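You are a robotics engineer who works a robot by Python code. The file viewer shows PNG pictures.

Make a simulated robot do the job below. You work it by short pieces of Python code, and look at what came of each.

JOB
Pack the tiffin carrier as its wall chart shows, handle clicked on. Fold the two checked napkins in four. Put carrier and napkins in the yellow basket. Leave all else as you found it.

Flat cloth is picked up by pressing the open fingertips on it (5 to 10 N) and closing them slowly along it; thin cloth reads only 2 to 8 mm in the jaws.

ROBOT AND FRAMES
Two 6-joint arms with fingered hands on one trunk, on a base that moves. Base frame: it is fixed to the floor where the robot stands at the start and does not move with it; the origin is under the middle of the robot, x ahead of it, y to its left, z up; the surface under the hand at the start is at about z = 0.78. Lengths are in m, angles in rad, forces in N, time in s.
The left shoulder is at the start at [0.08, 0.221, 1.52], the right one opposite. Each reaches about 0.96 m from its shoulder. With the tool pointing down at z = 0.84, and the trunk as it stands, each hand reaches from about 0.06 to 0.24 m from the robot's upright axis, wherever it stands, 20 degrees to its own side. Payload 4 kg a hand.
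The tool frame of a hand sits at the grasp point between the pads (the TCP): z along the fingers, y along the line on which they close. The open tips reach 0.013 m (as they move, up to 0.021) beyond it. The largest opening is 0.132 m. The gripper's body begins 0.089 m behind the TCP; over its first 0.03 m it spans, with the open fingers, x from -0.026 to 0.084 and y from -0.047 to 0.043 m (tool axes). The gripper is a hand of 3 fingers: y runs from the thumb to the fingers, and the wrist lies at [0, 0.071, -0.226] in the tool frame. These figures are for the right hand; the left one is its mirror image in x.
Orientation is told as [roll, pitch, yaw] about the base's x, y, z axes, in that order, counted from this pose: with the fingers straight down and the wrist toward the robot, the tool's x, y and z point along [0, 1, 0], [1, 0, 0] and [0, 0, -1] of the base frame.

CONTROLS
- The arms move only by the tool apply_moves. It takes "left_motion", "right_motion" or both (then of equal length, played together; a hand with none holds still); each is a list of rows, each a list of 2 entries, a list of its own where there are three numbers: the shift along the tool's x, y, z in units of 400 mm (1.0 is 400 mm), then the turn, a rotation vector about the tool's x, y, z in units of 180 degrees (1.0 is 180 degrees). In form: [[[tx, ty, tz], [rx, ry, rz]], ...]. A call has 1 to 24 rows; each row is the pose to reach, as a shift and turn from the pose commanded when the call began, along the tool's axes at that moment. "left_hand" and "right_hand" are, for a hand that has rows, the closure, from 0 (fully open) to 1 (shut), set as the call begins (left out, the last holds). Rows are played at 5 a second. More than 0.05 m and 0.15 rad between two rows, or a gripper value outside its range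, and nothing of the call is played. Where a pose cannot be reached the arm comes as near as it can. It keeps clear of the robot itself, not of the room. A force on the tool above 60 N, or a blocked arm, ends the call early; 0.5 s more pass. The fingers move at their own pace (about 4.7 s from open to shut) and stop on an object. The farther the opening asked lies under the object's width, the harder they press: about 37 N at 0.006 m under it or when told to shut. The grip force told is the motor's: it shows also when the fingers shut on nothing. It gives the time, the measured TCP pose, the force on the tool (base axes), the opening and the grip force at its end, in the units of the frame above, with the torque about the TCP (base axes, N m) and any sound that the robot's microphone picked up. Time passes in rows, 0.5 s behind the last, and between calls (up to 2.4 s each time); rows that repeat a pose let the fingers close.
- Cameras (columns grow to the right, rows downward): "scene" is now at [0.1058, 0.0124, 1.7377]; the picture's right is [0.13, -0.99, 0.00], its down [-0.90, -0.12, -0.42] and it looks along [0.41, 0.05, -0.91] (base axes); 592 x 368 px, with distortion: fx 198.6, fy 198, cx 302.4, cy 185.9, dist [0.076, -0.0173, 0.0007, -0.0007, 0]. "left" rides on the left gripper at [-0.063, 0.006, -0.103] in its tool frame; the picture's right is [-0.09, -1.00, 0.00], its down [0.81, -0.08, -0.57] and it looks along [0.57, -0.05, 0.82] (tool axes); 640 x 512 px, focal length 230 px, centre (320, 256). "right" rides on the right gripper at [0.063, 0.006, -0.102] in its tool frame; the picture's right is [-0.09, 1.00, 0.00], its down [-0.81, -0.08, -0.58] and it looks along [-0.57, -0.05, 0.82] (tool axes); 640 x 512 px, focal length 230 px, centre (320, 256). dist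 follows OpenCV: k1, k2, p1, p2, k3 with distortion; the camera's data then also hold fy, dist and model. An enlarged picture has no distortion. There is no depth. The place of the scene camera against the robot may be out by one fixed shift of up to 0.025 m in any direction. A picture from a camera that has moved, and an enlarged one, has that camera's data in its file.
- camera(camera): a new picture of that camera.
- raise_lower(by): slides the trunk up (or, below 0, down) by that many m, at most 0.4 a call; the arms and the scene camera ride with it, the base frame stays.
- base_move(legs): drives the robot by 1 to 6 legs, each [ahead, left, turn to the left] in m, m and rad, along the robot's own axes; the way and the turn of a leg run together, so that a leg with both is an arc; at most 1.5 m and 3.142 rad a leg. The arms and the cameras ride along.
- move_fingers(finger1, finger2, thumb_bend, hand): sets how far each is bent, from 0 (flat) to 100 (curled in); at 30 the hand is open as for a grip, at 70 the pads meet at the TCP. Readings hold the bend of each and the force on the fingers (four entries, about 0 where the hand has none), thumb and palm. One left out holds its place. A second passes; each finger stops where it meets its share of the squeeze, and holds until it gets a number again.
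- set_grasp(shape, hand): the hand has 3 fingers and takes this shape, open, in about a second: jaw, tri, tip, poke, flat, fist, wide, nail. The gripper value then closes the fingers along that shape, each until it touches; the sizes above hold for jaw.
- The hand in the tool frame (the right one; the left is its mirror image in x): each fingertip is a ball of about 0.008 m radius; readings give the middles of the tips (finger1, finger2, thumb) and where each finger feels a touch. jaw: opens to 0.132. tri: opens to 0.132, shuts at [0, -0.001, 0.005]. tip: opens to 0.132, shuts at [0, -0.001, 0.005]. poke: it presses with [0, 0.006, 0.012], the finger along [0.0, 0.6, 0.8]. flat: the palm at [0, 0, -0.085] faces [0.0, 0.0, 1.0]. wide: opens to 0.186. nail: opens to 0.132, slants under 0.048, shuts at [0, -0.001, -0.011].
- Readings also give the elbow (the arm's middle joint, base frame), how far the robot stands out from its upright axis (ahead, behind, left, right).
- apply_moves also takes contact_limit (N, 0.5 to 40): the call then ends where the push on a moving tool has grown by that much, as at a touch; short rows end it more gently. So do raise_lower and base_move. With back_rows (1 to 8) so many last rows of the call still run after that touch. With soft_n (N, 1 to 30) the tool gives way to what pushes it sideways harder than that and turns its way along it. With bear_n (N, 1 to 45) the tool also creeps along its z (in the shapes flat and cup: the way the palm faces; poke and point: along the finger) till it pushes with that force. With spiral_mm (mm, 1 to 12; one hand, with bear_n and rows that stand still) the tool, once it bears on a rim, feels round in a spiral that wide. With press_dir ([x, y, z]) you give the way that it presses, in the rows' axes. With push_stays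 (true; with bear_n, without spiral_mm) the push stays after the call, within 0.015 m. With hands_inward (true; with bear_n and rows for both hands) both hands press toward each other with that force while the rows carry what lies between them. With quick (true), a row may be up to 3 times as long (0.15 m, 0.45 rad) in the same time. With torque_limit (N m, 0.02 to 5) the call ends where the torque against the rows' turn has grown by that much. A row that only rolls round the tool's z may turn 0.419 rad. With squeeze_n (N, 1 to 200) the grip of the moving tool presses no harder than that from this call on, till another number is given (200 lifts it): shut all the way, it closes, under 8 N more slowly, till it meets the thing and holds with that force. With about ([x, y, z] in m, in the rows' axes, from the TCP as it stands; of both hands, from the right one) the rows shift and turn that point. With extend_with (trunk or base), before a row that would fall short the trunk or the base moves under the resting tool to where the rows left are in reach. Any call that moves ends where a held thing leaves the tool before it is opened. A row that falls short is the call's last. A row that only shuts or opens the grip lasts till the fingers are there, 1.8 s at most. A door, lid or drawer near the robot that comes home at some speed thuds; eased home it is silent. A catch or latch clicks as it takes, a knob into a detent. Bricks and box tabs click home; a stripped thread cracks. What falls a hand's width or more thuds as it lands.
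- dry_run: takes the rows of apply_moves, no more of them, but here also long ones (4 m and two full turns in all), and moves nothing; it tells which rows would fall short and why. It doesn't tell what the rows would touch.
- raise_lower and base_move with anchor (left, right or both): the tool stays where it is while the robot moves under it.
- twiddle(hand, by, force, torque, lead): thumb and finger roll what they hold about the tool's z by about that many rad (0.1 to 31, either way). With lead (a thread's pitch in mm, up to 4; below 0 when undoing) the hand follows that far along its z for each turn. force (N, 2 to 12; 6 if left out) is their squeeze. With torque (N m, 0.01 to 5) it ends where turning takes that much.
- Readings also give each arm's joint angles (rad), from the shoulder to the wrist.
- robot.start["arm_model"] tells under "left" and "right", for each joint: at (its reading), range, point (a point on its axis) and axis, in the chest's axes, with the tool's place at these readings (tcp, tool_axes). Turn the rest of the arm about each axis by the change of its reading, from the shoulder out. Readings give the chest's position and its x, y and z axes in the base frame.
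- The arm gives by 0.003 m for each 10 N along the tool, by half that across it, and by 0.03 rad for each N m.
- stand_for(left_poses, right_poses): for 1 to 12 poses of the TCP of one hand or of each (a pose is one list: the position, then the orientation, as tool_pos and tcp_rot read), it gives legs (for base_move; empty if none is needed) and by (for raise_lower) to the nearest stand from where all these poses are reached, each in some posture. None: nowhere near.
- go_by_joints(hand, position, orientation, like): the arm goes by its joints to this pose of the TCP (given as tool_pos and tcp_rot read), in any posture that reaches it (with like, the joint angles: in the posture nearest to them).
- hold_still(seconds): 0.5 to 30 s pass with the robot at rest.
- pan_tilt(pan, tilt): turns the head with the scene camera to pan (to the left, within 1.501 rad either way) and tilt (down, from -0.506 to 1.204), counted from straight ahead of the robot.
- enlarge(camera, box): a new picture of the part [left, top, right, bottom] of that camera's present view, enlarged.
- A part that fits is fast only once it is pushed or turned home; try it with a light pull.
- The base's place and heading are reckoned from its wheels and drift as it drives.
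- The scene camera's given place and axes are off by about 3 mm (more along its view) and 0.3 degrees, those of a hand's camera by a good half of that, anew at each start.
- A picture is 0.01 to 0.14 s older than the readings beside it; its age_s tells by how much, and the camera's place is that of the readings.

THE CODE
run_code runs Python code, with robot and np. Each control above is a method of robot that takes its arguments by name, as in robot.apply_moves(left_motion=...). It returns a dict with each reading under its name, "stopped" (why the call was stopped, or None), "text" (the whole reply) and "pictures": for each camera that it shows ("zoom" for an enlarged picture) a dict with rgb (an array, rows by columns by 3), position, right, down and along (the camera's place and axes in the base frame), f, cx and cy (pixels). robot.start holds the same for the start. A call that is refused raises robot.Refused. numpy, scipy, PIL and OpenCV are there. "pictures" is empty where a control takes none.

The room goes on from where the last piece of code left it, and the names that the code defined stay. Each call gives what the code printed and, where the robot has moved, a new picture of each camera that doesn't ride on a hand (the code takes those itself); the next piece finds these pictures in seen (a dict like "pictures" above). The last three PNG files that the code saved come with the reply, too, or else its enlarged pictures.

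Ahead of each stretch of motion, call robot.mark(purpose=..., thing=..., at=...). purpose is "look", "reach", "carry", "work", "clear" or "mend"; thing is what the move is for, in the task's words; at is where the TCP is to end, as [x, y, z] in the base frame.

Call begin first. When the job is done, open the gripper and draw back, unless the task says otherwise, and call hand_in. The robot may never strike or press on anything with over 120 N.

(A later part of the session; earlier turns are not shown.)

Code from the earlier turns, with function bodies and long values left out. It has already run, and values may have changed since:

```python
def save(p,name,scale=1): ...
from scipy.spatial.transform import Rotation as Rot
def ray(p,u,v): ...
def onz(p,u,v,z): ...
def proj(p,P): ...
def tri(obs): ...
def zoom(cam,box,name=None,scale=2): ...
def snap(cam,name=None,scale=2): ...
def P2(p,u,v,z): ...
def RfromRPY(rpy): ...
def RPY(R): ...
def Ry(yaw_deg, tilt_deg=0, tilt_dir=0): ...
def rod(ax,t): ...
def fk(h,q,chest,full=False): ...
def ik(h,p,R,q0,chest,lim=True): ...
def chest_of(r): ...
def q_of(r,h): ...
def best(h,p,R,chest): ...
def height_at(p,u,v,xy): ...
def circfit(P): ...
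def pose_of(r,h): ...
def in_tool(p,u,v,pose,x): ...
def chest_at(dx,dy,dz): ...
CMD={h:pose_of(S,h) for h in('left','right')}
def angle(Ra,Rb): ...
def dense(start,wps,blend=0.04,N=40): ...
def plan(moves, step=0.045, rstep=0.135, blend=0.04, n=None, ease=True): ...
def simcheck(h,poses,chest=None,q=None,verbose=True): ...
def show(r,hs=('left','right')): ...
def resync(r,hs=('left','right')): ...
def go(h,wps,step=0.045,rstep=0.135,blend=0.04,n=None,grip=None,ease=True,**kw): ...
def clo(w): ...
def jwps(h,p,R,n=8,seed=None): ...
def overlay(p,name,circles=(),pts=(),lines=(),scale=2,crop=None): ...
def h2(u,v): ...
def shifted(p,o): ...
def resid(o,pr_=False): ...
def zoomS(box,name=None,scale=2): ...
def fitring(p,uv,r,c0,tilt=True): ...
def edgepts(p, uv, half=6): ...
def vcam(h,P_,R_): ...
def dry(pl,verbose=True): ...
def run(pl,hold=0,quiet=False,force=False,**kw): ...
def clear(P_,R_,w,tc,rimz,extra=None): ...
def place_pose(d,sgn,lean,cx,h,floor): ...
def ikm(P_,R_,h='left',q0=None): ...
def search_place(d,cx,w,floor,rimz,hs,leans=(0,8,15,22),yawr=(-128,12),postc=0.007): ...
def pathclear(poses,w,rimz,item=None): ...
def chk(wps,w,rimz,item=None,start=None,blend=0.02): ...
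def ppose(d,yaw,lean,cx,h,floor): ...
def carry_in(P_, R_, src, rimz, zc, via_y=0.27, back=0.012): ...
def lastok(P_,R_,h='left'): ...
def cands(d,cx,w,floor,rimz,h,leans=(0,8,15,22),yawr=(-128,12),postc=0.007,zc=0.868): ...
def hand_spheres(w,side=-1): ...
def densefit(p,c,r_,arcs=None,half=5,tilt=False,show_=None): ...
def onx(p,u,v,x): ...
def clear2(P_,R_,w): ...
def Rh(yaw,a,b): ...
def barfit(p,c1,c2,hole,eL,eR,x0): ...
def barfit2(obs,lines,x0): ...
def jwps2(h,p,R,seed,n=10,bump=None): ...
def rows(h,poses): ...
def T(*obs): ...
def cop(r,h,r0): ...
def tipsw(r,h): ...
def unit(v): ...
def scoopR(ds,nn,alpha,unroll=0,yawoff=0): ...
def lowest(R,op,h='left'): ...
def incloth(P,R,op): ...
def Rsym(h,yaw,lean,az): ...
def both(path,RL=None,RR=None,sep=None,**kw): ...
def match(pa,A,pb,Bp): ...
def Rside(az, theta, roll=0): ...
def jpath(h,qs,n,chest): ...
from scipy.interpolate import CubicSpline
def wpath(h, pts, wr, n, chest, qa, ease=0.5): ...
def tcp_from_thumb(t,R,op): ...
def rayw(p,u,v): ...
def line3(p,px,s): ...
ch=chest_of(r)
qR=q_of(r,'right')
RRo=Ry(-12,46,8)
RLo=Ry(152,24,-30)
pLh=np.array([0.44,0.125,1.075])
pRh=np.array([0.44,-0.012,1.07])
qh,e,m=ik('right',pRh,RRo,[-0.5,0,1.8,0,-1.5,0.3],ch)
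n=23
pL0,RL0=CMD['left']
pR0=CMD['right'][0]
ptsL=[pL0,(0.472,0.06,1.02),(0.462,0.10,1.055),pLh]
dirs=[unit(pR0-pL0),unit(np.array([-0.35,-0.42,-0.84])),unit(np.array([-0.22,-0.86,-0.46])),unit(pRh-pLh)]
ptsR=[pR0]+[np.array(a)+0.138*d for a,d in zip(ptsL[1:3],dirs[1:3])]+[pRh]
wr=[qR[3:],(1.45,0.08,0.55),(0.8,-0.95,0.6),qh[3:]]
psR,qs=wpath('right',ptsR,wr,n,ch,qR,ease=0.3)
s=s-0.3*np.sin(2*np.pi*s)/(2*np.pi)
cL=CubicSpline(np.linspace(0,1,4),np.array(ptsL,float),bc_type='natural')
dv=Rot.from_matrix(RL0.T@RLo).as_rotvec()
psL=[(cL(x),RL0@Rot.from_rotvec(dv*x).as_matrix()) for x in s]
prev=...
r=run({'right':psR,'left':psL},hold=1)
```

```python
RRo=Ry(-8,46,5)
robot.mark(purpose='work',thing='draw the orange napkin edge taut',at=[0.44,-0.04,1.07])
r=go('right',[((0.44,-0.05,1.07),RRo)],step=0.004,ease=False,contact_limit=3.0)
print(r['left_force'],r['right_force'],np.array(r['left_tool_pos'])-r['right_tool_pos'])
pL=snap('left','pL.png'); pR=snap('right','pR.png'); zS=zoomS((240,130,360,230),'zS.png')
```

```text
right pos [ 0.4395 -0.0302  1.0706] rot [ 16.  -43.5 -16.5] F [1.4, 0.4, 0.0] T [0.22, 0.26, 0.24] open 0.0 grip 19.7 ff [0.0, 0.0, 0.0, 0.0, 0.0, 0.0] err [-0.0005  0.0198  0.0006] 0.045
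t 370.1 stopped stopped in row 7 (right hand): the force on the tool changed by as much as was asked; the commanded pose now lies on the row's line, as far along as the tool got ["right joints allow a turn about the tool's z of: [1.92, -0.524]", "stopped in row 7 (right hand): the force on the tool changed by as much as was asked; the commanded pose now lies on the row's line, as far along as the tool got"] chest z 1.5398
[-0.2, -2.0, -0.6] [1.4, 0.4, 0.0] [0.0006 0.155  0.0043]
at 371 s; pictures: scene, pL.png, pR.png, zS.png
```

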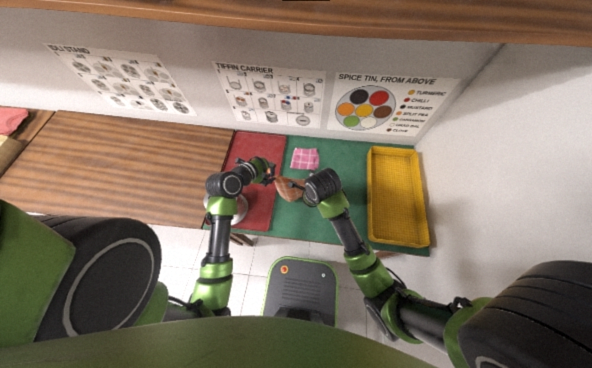

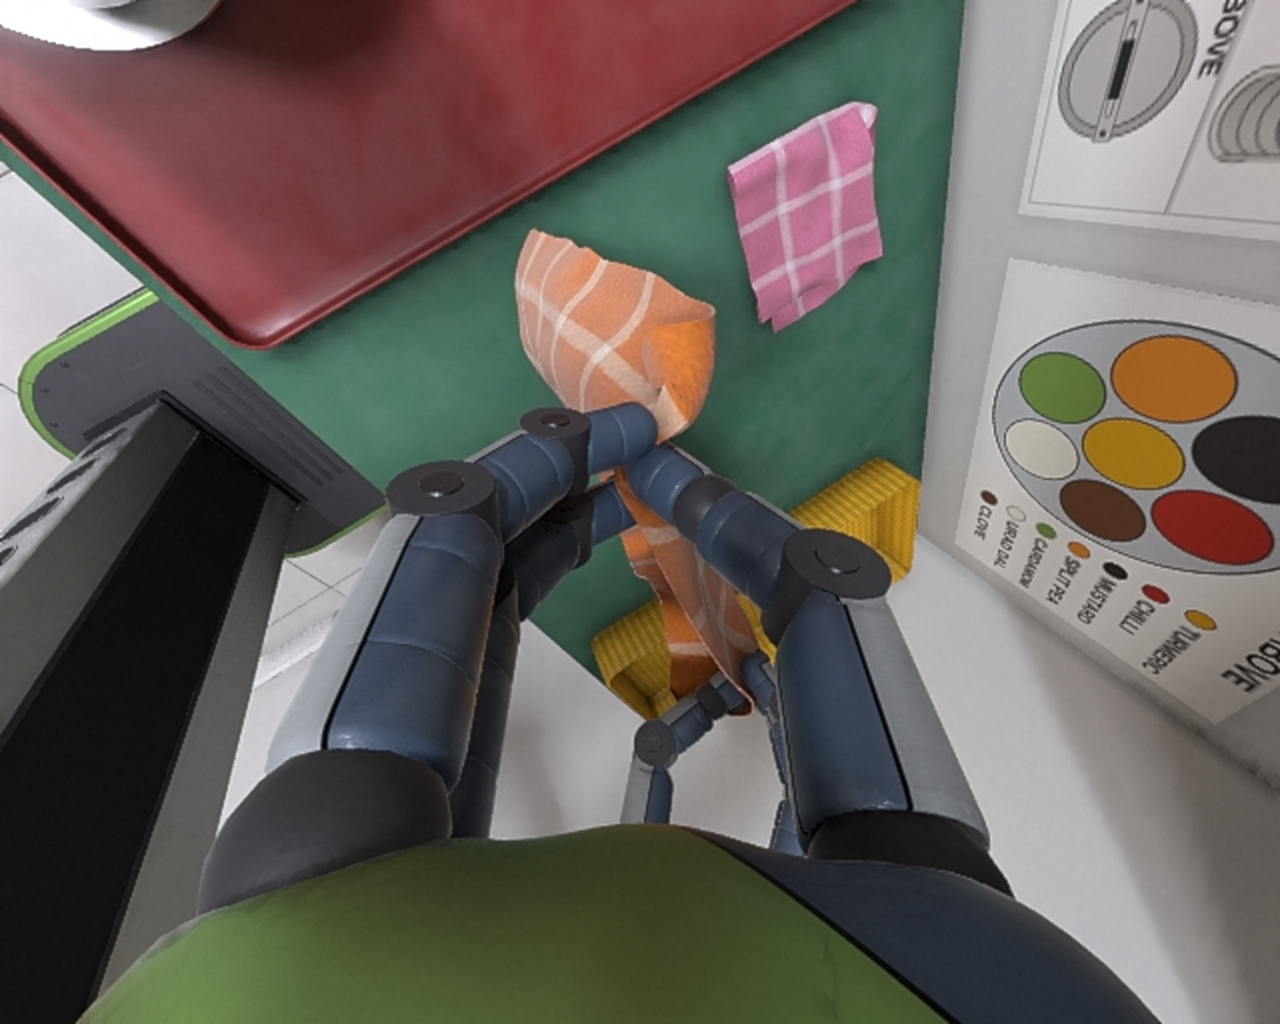

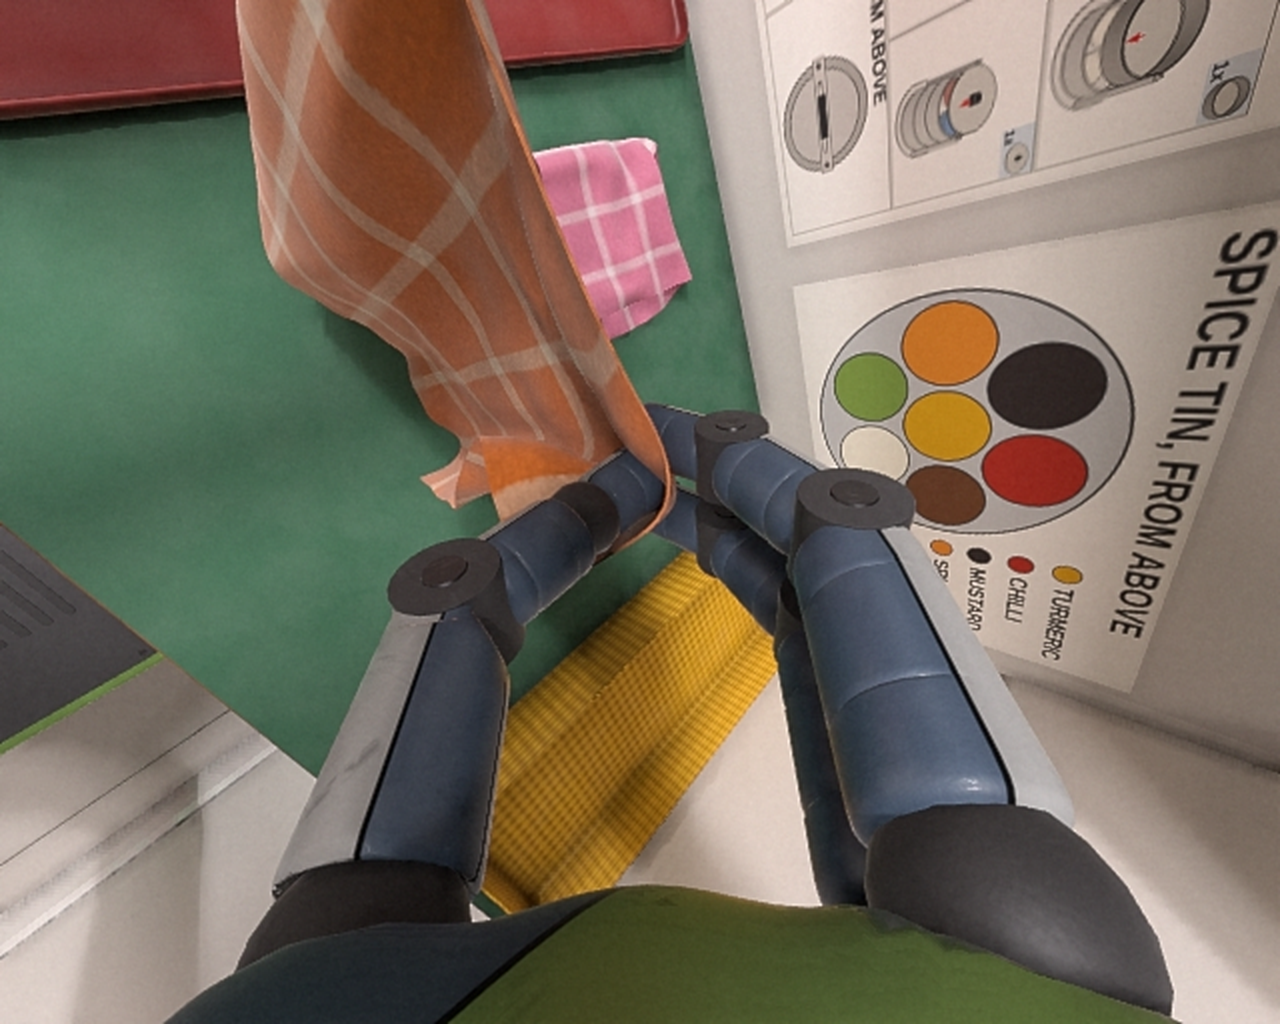

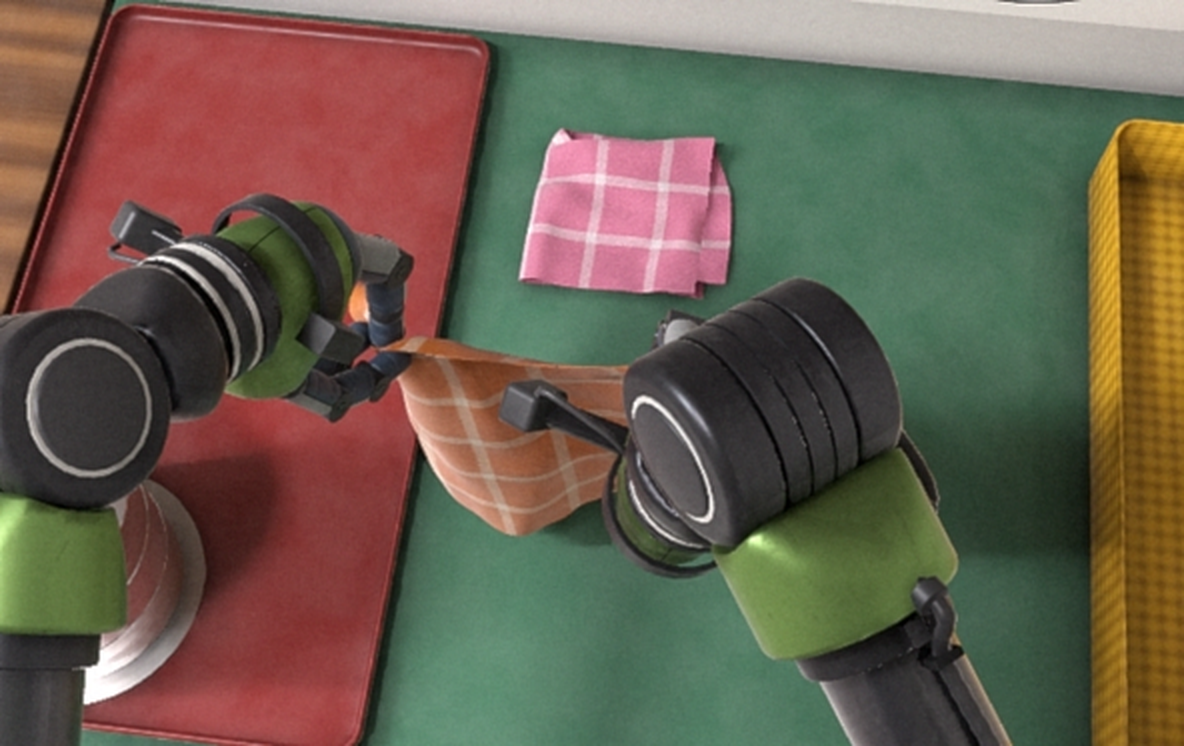

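```python
zL=zoom('left',(240,100,380,240),'zL.png')
zR=zoom('right',(100,60,360,310),'zR.png')
zS2=zoomS((268,165,313,210),'zS2.png')
```

```text
at 371 s; pictures: zL.png, zR.png, zS2.png
```

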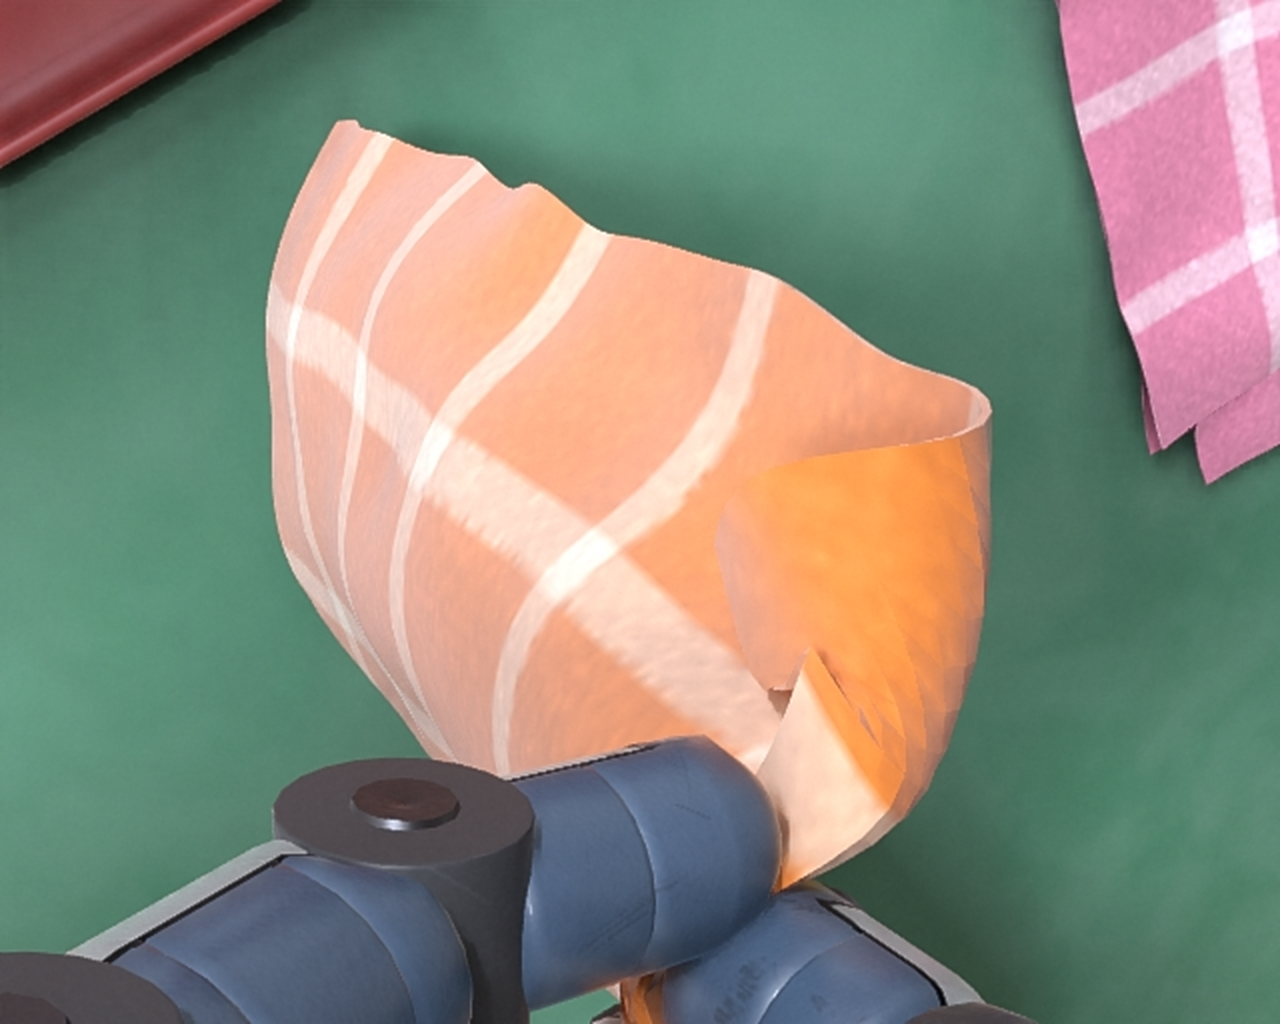

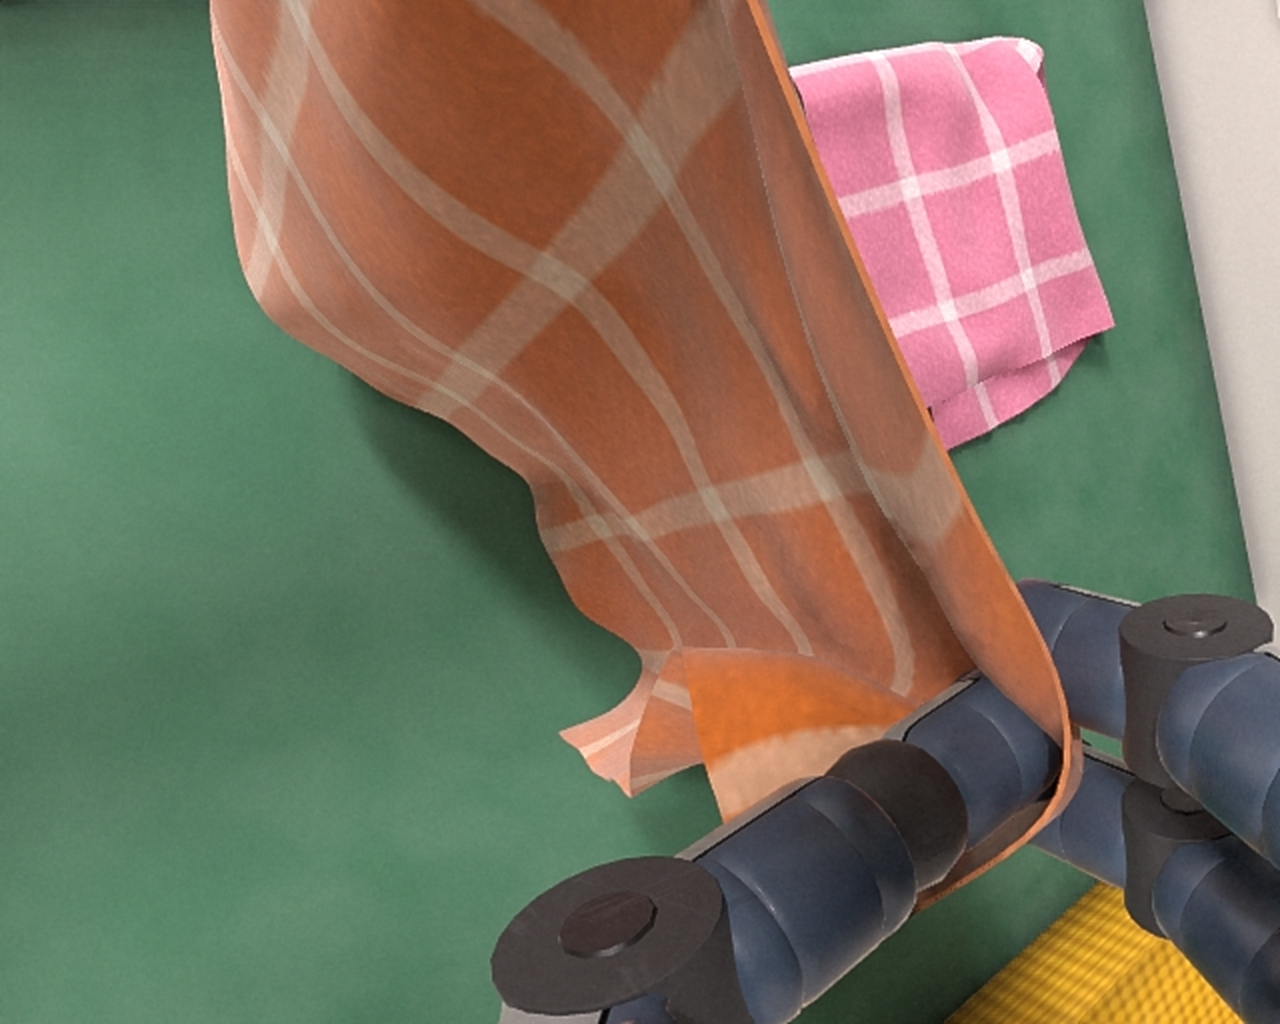

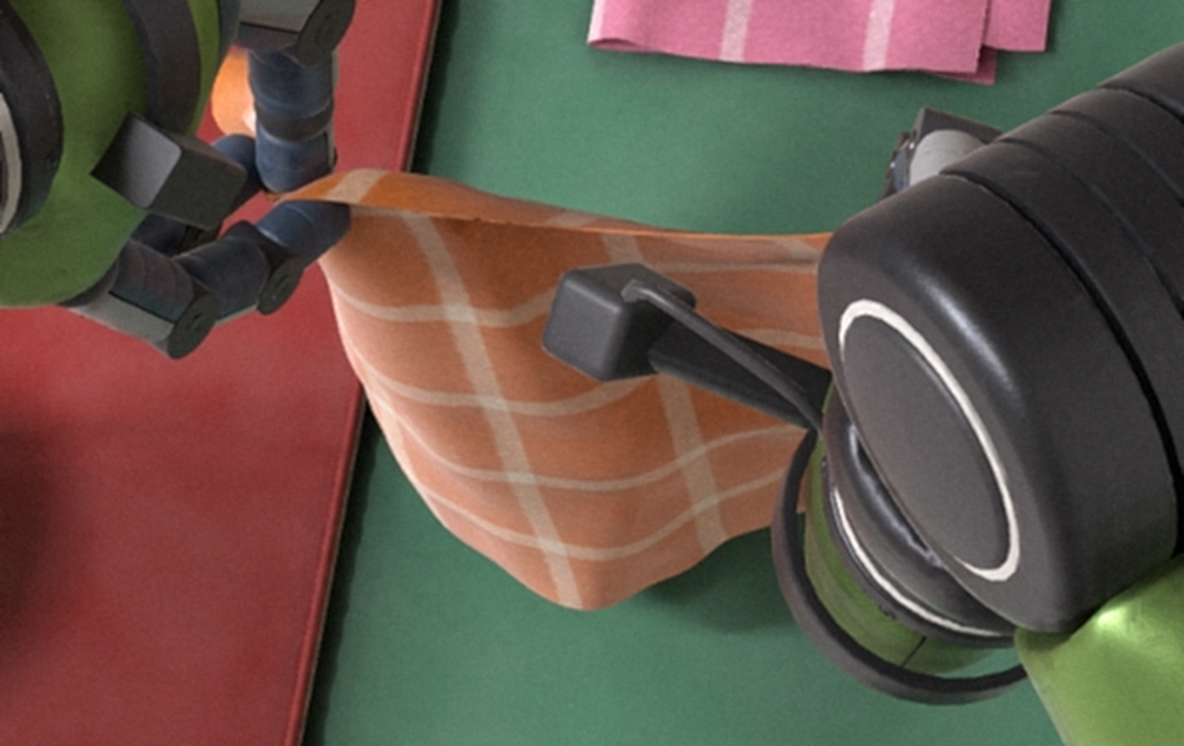

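```python
print('s4 bottom',T((zS2,570,607),(zR,260,288)))
for nm,a,b in[('s4r4',(548,552),(267,222)),('s4r3',(522,480),(278,145)),('s3 bottom',(716,545),(440,412)),('s3r4',(703,503),(450,385)),('s3r2',(680,385),(557,275))]: print(nm,T((zS2,*a),(zR,*b)))
zs={'r1':1.025,'r2':0.975,'r3':0.925,'r4':0.875,'bot':0.83}
for nm,z,e,c in[('r1',1.015,(765,272),(578,563)),('r2',0.965,(597,230),(428,455)),('r3',0.915,(478,165),(360,372)),('r4',0.865,(385,137),(293,330)),('bot',0.825,(343,122),(268,305))]:
    print(nm,'edge',P2(zL,*e,z).round(3),'s5',P2(zL,*c,z).round(3))
for z in(0.82,0.84):print('BR corner',P2(zR,560,735,z).round(3),'s1',P2(zR,645,660,z).round(3),'s2',P2(zR,545,540,z).round(3))
print(P2(zR,633,795,0.9),P2(zR,683,648,1.0))
```

```text
s4 bottom (array([0.4391, 0.0732, 0.8064]), [0.0004, 0.0004])
s4r4 (array([0.4404, 0.0783, 0.849 ]), [0.0015, 0.0015])
s4r3 (array([0.4376, 0.0799, 0.9084]), [0.0003, 0.0003])
s3 bottom (array([0.4652, 0.0318, 0.8054]), [0.0001, 0.0001])
s3r4 (array([0.4599, 0.0349, 0.8511]), [0.001, 0.001])
s3r2 (array([0.5268, 0.0563, 0.7854]), [0.0039, 0.0039])
r1 edge [0.482 0.146 1.015] s5 [0.456 0.132 1.015]
r2 edge [0.482 0.141 0.965] s5 [0.454 0.129 0.965]
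r3 edge [0.484 0.14  0.915] s5 [0.457 0.125 0.915]
r4 edge [0.483 0.138 0.865] s5 [0.455 0.12  0.865]
bot edge [0.484 0.134 0.825] s5 [0.457 0.115 0.825]
BR corner [ 0.443 -0.07   0.82 ] s1 [ 0.481 -0.061  0.82 ] s2 [ 0.47  -0.012  0.82 ]
BR corner [ 0.439 -0.065  0.84 ] s1 [ 0.475 -0.056  0.84 ] s2 [ 0.465 -0.01   0.84 ]
[ 0.4353 -0.0726  0.9   ] [ 0.4322 -0.0182  1.    ]
at 371 s; pictures: none, as the robot has not moved
```

```python
SEP=0.153
path=[(0.48,0.147,1.048),(0.55,0.147,1.009),(0.61,0.145,0.966),(0.655,0.143,0.926)]
for RLo,RRo in[(Ry(163,26,-48),Ry(6,46,0)),(Ry(168,28,-60),Ry(10,46,0)),(Ry(160,22,-40),Ry(4,46,0))]:
    mid=lambda a,b,t:a@Rot.from_rotvec(Rot.from_matrix(a.T@b).as_rotvec()*t).as_matrix()
    ts=[0.6,1,1,1]
    pl=plan({'left':[((x,y,z),mid(CMD['left'][1],RLo,t)) for (x,y,z),t in zip(path,ts)],'right':[((x,y-SEP,z-0.004),mid(CMD['right'][1],RRo,t)) for (x,y,z),t in zip(path,ts)]},step=0.022,rstep=0.07)
    for h in pl: q=simcheck(h,pl[h])[0]
    back=[(0.63,0.143,0.89),(0.585,0.143,0.895),(0.53,0.143,0.875),(0.485,0.143,0.82)]
    simcheck('left',pl['left']+[(np.array(p),RLo) for p in back])
    print(dry(pl))
```

```text
left rows 14 err 0.0000 margin 0.32 jump 0.11 q [ 0.12  0.23  1.21  0.96 -0.64  2.27] worst [0.45 0.13 1.07] [ 0.12 -0.35  2.24  0.67 -0.98  2.47]
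right rows 14 err 0.0000 margin 0.18 jump 0.13 q [-0.51  0.48  0.92 -0.11 -1.34  0.45] worst [ 0.46 -0.02  1.06] [-0.68 -0.02  1.99  0.02 -1.83  0.73]
left rows 18 err 0.0001 margin 0.32 jump 0.30 q [ 0.19 -0.13  1.3   1.32 -0.59  1.79] worst [0.45 0.13 1.07] [ 0.12 -0.35  2.24  0.67 -0.98  2.47]
True
left rows 15 err 0.0000 margin 0.32 jump 0.11 q [ 0.14  0.27  1.16  0.94 -0.68  2.4 ] worst [0.45 0.13 1.07] [ 0.12 -0.35  2.25  0.67 -0.98  2.48]
right rows 15 err 0.0000 margin 0.16 jump 0.13 q [-0.51  0.49  0.9  -0.16 -1.35  0.42] worst [ 0.47 -0.01  1.05] [-0.69  0.    1.96 -0.01 -1.85  0.69]
left rows 19 err 0.0001 margin 0.32 jump 0.28 q [ 0.22 -0.1   1.27  1.27 -0.63  1.98] worst [0.45 0.13 1.07] [ 0.12 -0.35  2.25  0.67 -0.98  2.48]
True
left rows 14 err 0.0000 margin 0.32 jump 0.11 q [ 0.09  0.23  1.24  0.83 -0.64  2.29] worst [0.45 0.13 1.07] [ 0.11 -0.35  2.24  0.66 -0.98  2.47]
right rows 14 err 0.0000 margin 0.18 jump 0.13 q [-0.5   0.47  0.93 -0.09 -1.33  0.47] worst [ 0.46 -0.02  1.05] [-0.68 -0.02  1.98  0.02 -1.83  0.74]
left rows 18 err 0.0001 margin 0.32 jump 0.30 q [ 0.14 -0.14  1.34  1.2  -0.54  1.83] worst [0.45 0.13 1.07] [ 0.11 -0.35  2.24  0.66 -0.98  2.47]
True
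at 371 s; pictures: scene
```

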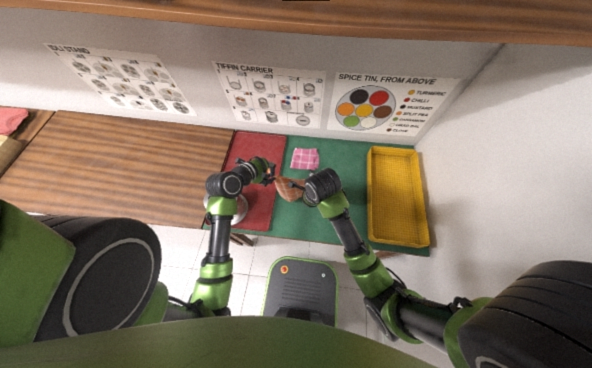

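```python
RLo,RRo=Ry(163,25,-44),Ry(6,46,0)
pl=plan({'left':[((x,y,z),mid(CMD['left'][1],RLo,t)) for (x,y,z),t in zip(path,[0.8,1,1,1])],'right':[((x,y-SEP,z-0.004),mid(CMD['right'][1],RRo,t)) for (x,y,z),t in zip(path,[0.8,1,1,1])]},step=0.02,rstep=0.06,blend=0.02)
robot.mark(purpose='work',thing='lay the orange napkin on the mat',at=list(path[-1]))
r=run(pl,hold=1)
pL=snap('left','pL.png'); pR=snap('right','pR.png'); zS=zoomS((250,135,350,215),'zS.png')
```

```text
left pos [0.6545 0.1421 0.926 ] rot [ 11.8  21.7 165. ] F [-0.4, 0.0, -0.8] T [-0.14, -0.1, -0.06] open 0.0 grip 20.1 ff [0.0, 0.0, 0.0, 0.0, 0.0, 0.0] err [-0.0005 -0.0009  0.    ] 0.009
right pos [ 0.6561 -0.0095  0.9226] rot [ -6.3 -45.9   9. ] F [1.0, -1.2, 0.3] T [0.21, 0.23, 0.21] open 0.0 grip 19.6 ff [0.1, 0.0, 0.0, 0.1, 0.0, 0.0] err [0.0011 0.0005 0.0006] 0.007
t 375.6 stopped None ["left joints allow a turn about the tool's z of: [5.76, -0.349]", "right joints allow a turn about the tool's z of: [2.094, -3.665]"] chest z 1.5398
at 376 s; pictures: scene, pL.png, pR.png, zS.png
```

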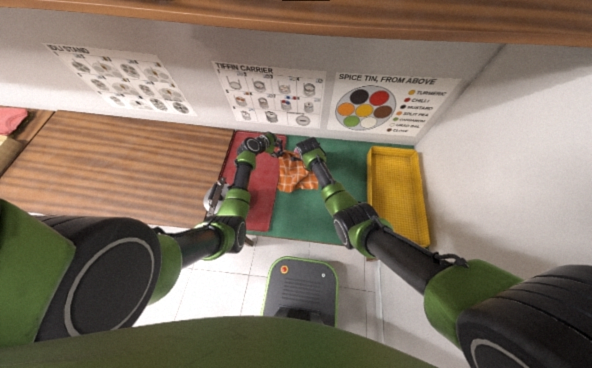

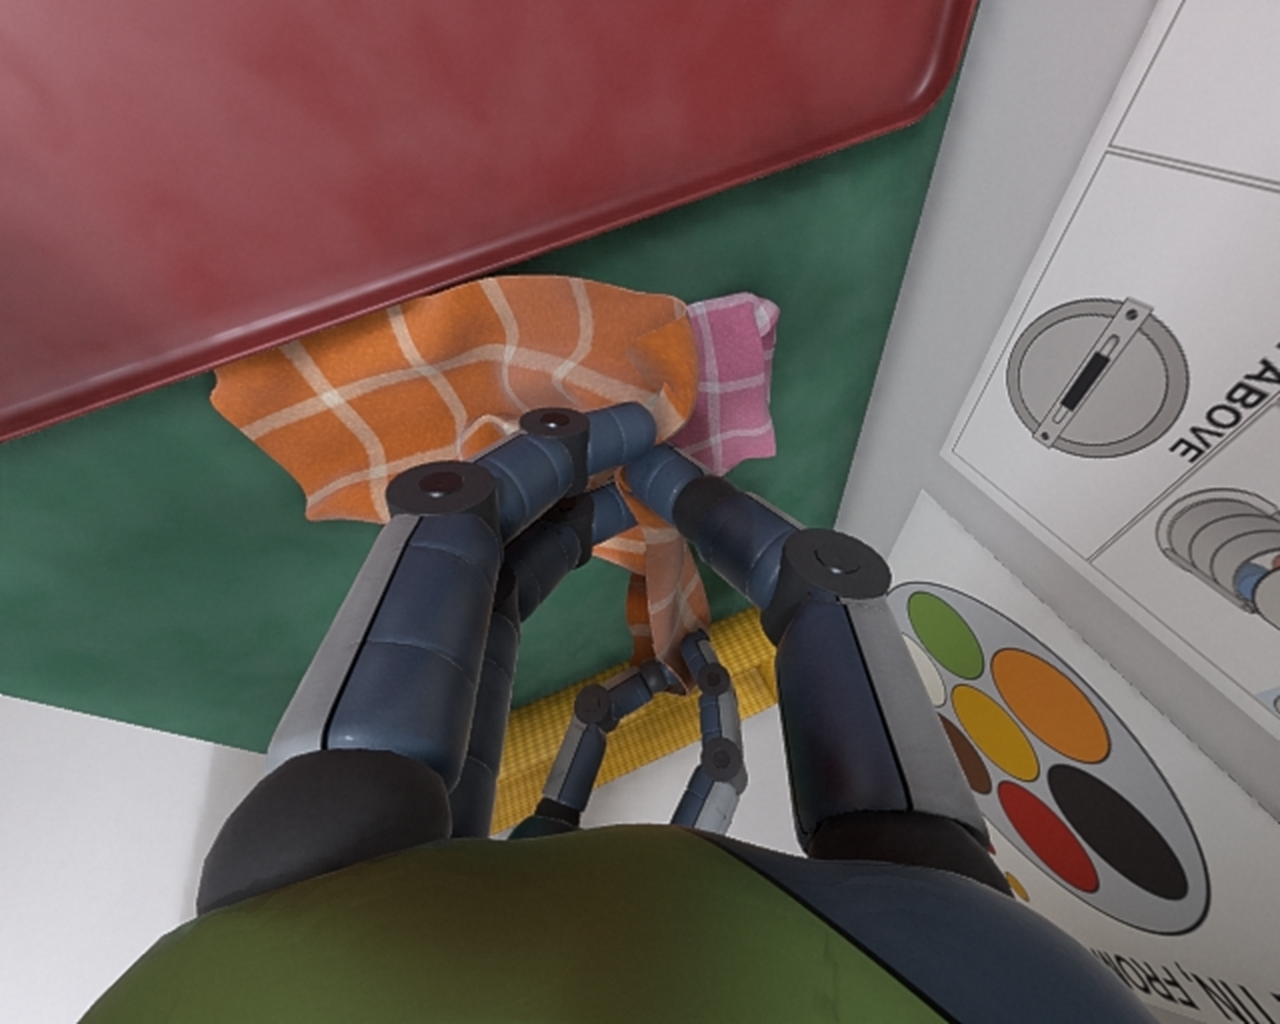

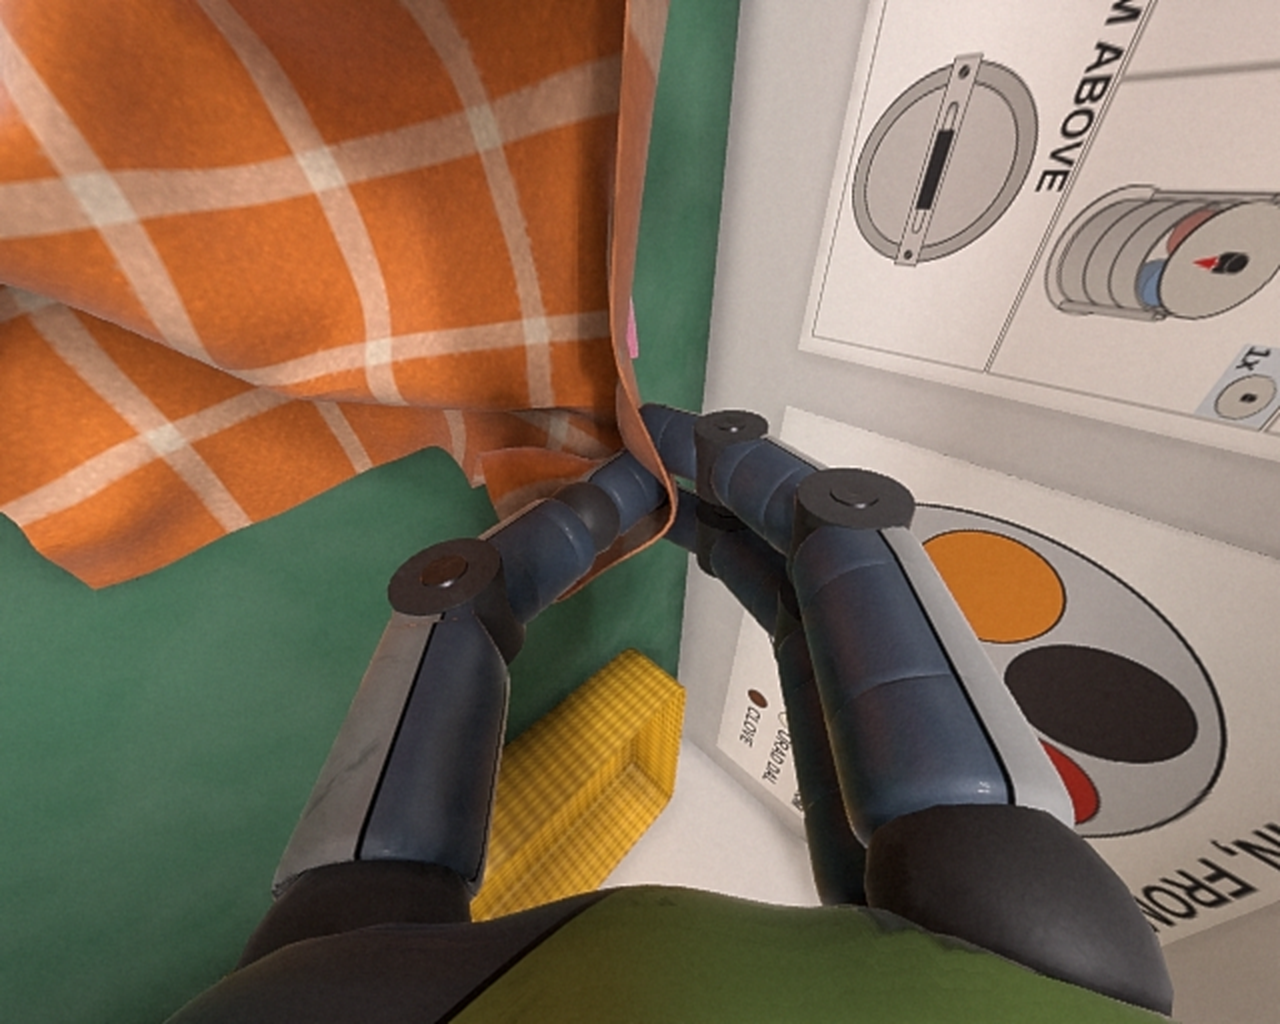

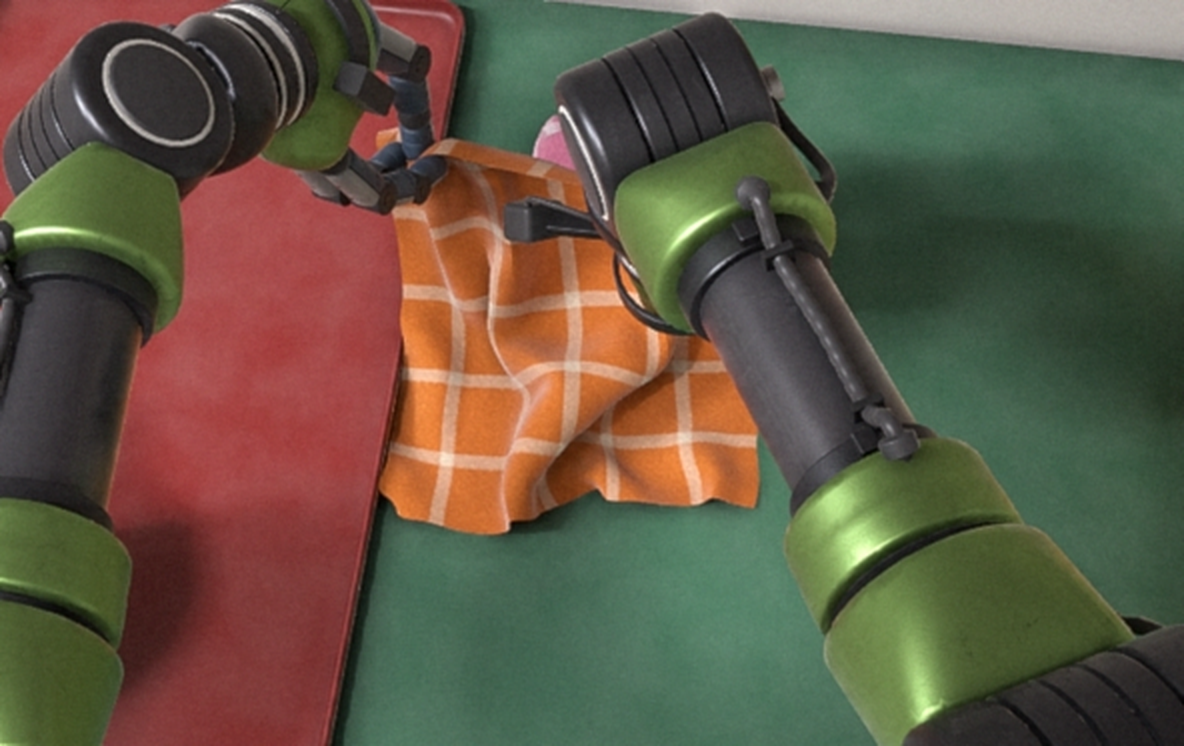

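```python
for nm,u,v in[('BL',380,495),('BR',755,507),('s5',438,525),('s4',508,532),('s2',612,500),('s1',695,505)]: print(nm,P2(zS,u,v,0.783).round(3))
SEP=0.1535
RRu=Ry(2,52,0);RLu=Ry(160,24,-42)
up=[((0.58,0.145,0.995),RLo,RRo),((0.49,0.155,1.06),RLo,Ry(4,49,0)),((0.41,0.172,1.085),RLu,RRu),((0.365,0.18,1.075),RLu,RRu)]
dn=[((0.40,0.178,1.046),RLu,RRu),((0.46,0.168,0.998),RLo,Ry(5,49,0)),((0.52,0.157,0.945),RLo,RRo),((0.58,0.15,0.897),RLo,RRo),((0.685,0.146,0.885),RLo,RRo)]
def two(w,**kw): return plan({'left':[(p,a) for p,a,b in w],'right':[((p[0],p[1]-SEP,p[2]-0.004),b) for p,a,b in w]},**kw)
pl=two(up+dn,step=0.03,rstep=0.08,blend=0.02)
for h in pl: simcheck(h,pl[h])
print(dry(pl))
```

```text
BL [0.516 0.15  0.783]
BR [ 0.536 -0.062  0.783]
s5 [0.502 0.114 0.783]
s4 [0.503 0.075 0.783]
s2 [0.53  0.019 0.783]
s1 [ 0.533 -0.028  0.783]
left rows 25 err 0.0001 margin 0.21 jump 0.15 q [ 0.1   0.36  0.9   1.16 -0.52  1.99] worst [0.39 0.18 1.08] [ 0.39 -0.46  2.36  0.82 -1.15  2.42]
right rows 25 err 0.0006 margin 0.11 jump 0.30 q [-0.48  0.79  0.21 -0.14 -0.95  0.48] worst [0.39 0.02 1.08] [-1.   -0.06  2.06 -0.2  -1.9   0.9 ]
["left hand would fall short: row 11, 12, 13 (row 11: the arm would meet the robot's body; short by 0.024 m and 0.0 rad; another posture of the arm reaches the last pose; with extend_with the robot looks for a place from which the rows are in reach)"]
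False
at 376 s; pictures: scene
```

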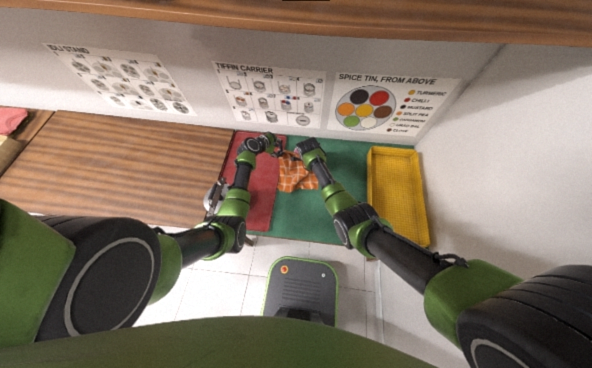

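```python
for xb,RLu in[(0.375,Ry(156,16,-45)),(0.39,Ry(157,18,-42)),(0.405,Ry(158,20,-42))]:
    up=[((0.59,0.145,0.995),RLo,RRo),((0.515,0.155,1.065),RLo,Ry(4,49,0)),((xb+0.045,0.172,1.085),RLu,RRu),((xb,0.182,1.072),RLu,RRu)]
    dn=[((xb+0.03,0.18,1.044),RLu,RRu),((0.475,0.172,0.995),RLo,Ry(5,49,0)),((0.53,0.16,0.943),RLo,RRo),((0.58,0.151,0.90),RLo,RRo),((0.64,0.147,0.888),RLo,RRo)]
    pl=two(up+dn,step=0.03,rstep=0.08,blend=0.015)
    for h in pl: simcheck(h,pl[h])
    ok=dry(pl);print(xb,ok)
    if ok:break
```

```text
left rows 24 err 0.0000 margin 0.20 jump 0.14 q [ 0.12  0.2   1.14  1.05 -0.57  2.11] worst [0.38 0.18 1.07] [ 0.34 -0.42  2.36  0.7  -1.27  2.45]
right rows 24 err 0.0000 margin 0.11 jump 0.16 q [-0.53  0.48  0.8  -0.12 -1.23  0.49] worst [0.41 0.02 1.08] [-0.96 -0.04  2.04 -0.19 -1.89  0.86]
["left hand would fall short: row 12 (row 12: the arm would meet the robot's body; short by 0.006 m and 0.0 rad; another posture of the arm reaches the last pose; with extend_with the robot looks for a place from which the rows are in reach)"]
0.375 False
left rows 23 err 0.0000 margin 0.24 jump 0.14 q [ 0.12  0.2   1.14  1.05 -0.57  2.11] worst [0.41 0.18 1.08] [ 0.31 -0.36  2.32  0.69 -1.22  2.49]
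right rows 23 err 0.0000 margin 0.12 jump 0.16 q [-0.53  0.48  0.8  -0.12 -1.23  0.49] worst [0.44 0.02 1.08] [-0.89  0.    2.   -0.19 -1.88  0.8 ]
0.39 True
at 376 s; pictures: scene
```

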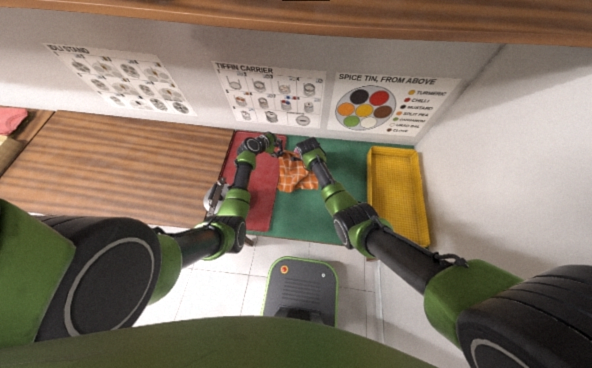

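```python
robot.mark(purpose='mend',thing='lift the orange napkin to lay it again without the ridge',at=[xb,0.182,1.072])
r=run(two(up,step=0.028,rstep=0.08,blend=0.02),hold=2)
pL=snap('left','pL.png'); pR=snap('right','pR.png'); zS=zoomS((230,150,330,240),'zS.png')
```

```text
["left hand would fall short: row 13, 14, 15 (row 13: the arm would meet the robot's body; short by 0.007 m and 0.0 rad; the last pose is in reach with the trunk moved by -0.05 m; with extend_with the robot looks for a place from which the rows are in reach)"]
left rows 15 err 0.0000 margin 0.22 jump 0.14 q [ 0.36 -0.42  2.35  0.73 -1.23  2.43] worst [0.39 0.18 1.07] [ 0.36 -0.42  2.35  0.73 -1.23  2.43]
right rows 15 err 0.0002 margin 0.12 jump 0.16 q [-1.02 -0.06  2.03 -0.2  -1.88  0.92] worst [0.43 0.02 1.08] [-0.92 -0.01  2.01 -0.19 -1.88  0.83]
Traceback (most recent call last):
  File "code230", line 3, in <module>
    r=run(two(up,step=0.028,rstep=0.08,blend=0.02),hold=2)
  File "code31", line 14, in run
    raise RuntimeError('unreachable')
RuntimeError: unreachable
at 376 s; pictures: scene
```

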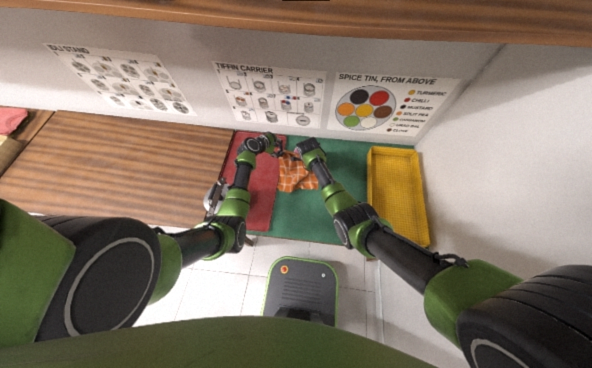

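```python
xb=0.405
up=[((0.59,0.145,0.995),RLo,RRo),((0.52,0.155,1.065),RLo,Ry(4,49,0)),((xb+0.045,0.172,1.085),RLu,RRu),((xb,0.18,1.075),RLu,RRu)]
r=run(two(up,step=0.028,rstep=0.08,blend=0.02),hold=2)
pL=snap('left','pL.png'); pR=snap('right','pR.png'); zS=zoomS((230,150,330,240),'zS.png')
```

```text
left pos [0.4054 0.1793 1.0757] rot [  5.9  16.9 157.6] F [-0.1, -0.4, -0.8] T [-0.16, -0.07, -0.04] open 0.0 grip 20.1 ff [0.0, 0.0, 0.0, 0.0, 0.0, 0.0] err [ 0.0004 -0.0007  0.0007] 0.005
right pos [0.4051 0.0259 1.0706] rot [ -3.3 -52.2   4.3] F [1.5, -0.8, 0.8] T [0.22, 0.36, 0.27] open 0.0 grip 19.8 ff [0.1, 0.0, 0.0, 0.1, 0.1, 0.0] err [ 0.0001 -0.0006 -0.0004] 0.012
t 378.9 stopped None ["left joints allow a turn about the tool's z of: [1.222, -0.349]", "right joints allow a turn about the tool's z of: [1.92, -0.349]"] chest z 1.5398
at 381 s; pictures: scene, pL.png, pR.png, zS.png
```

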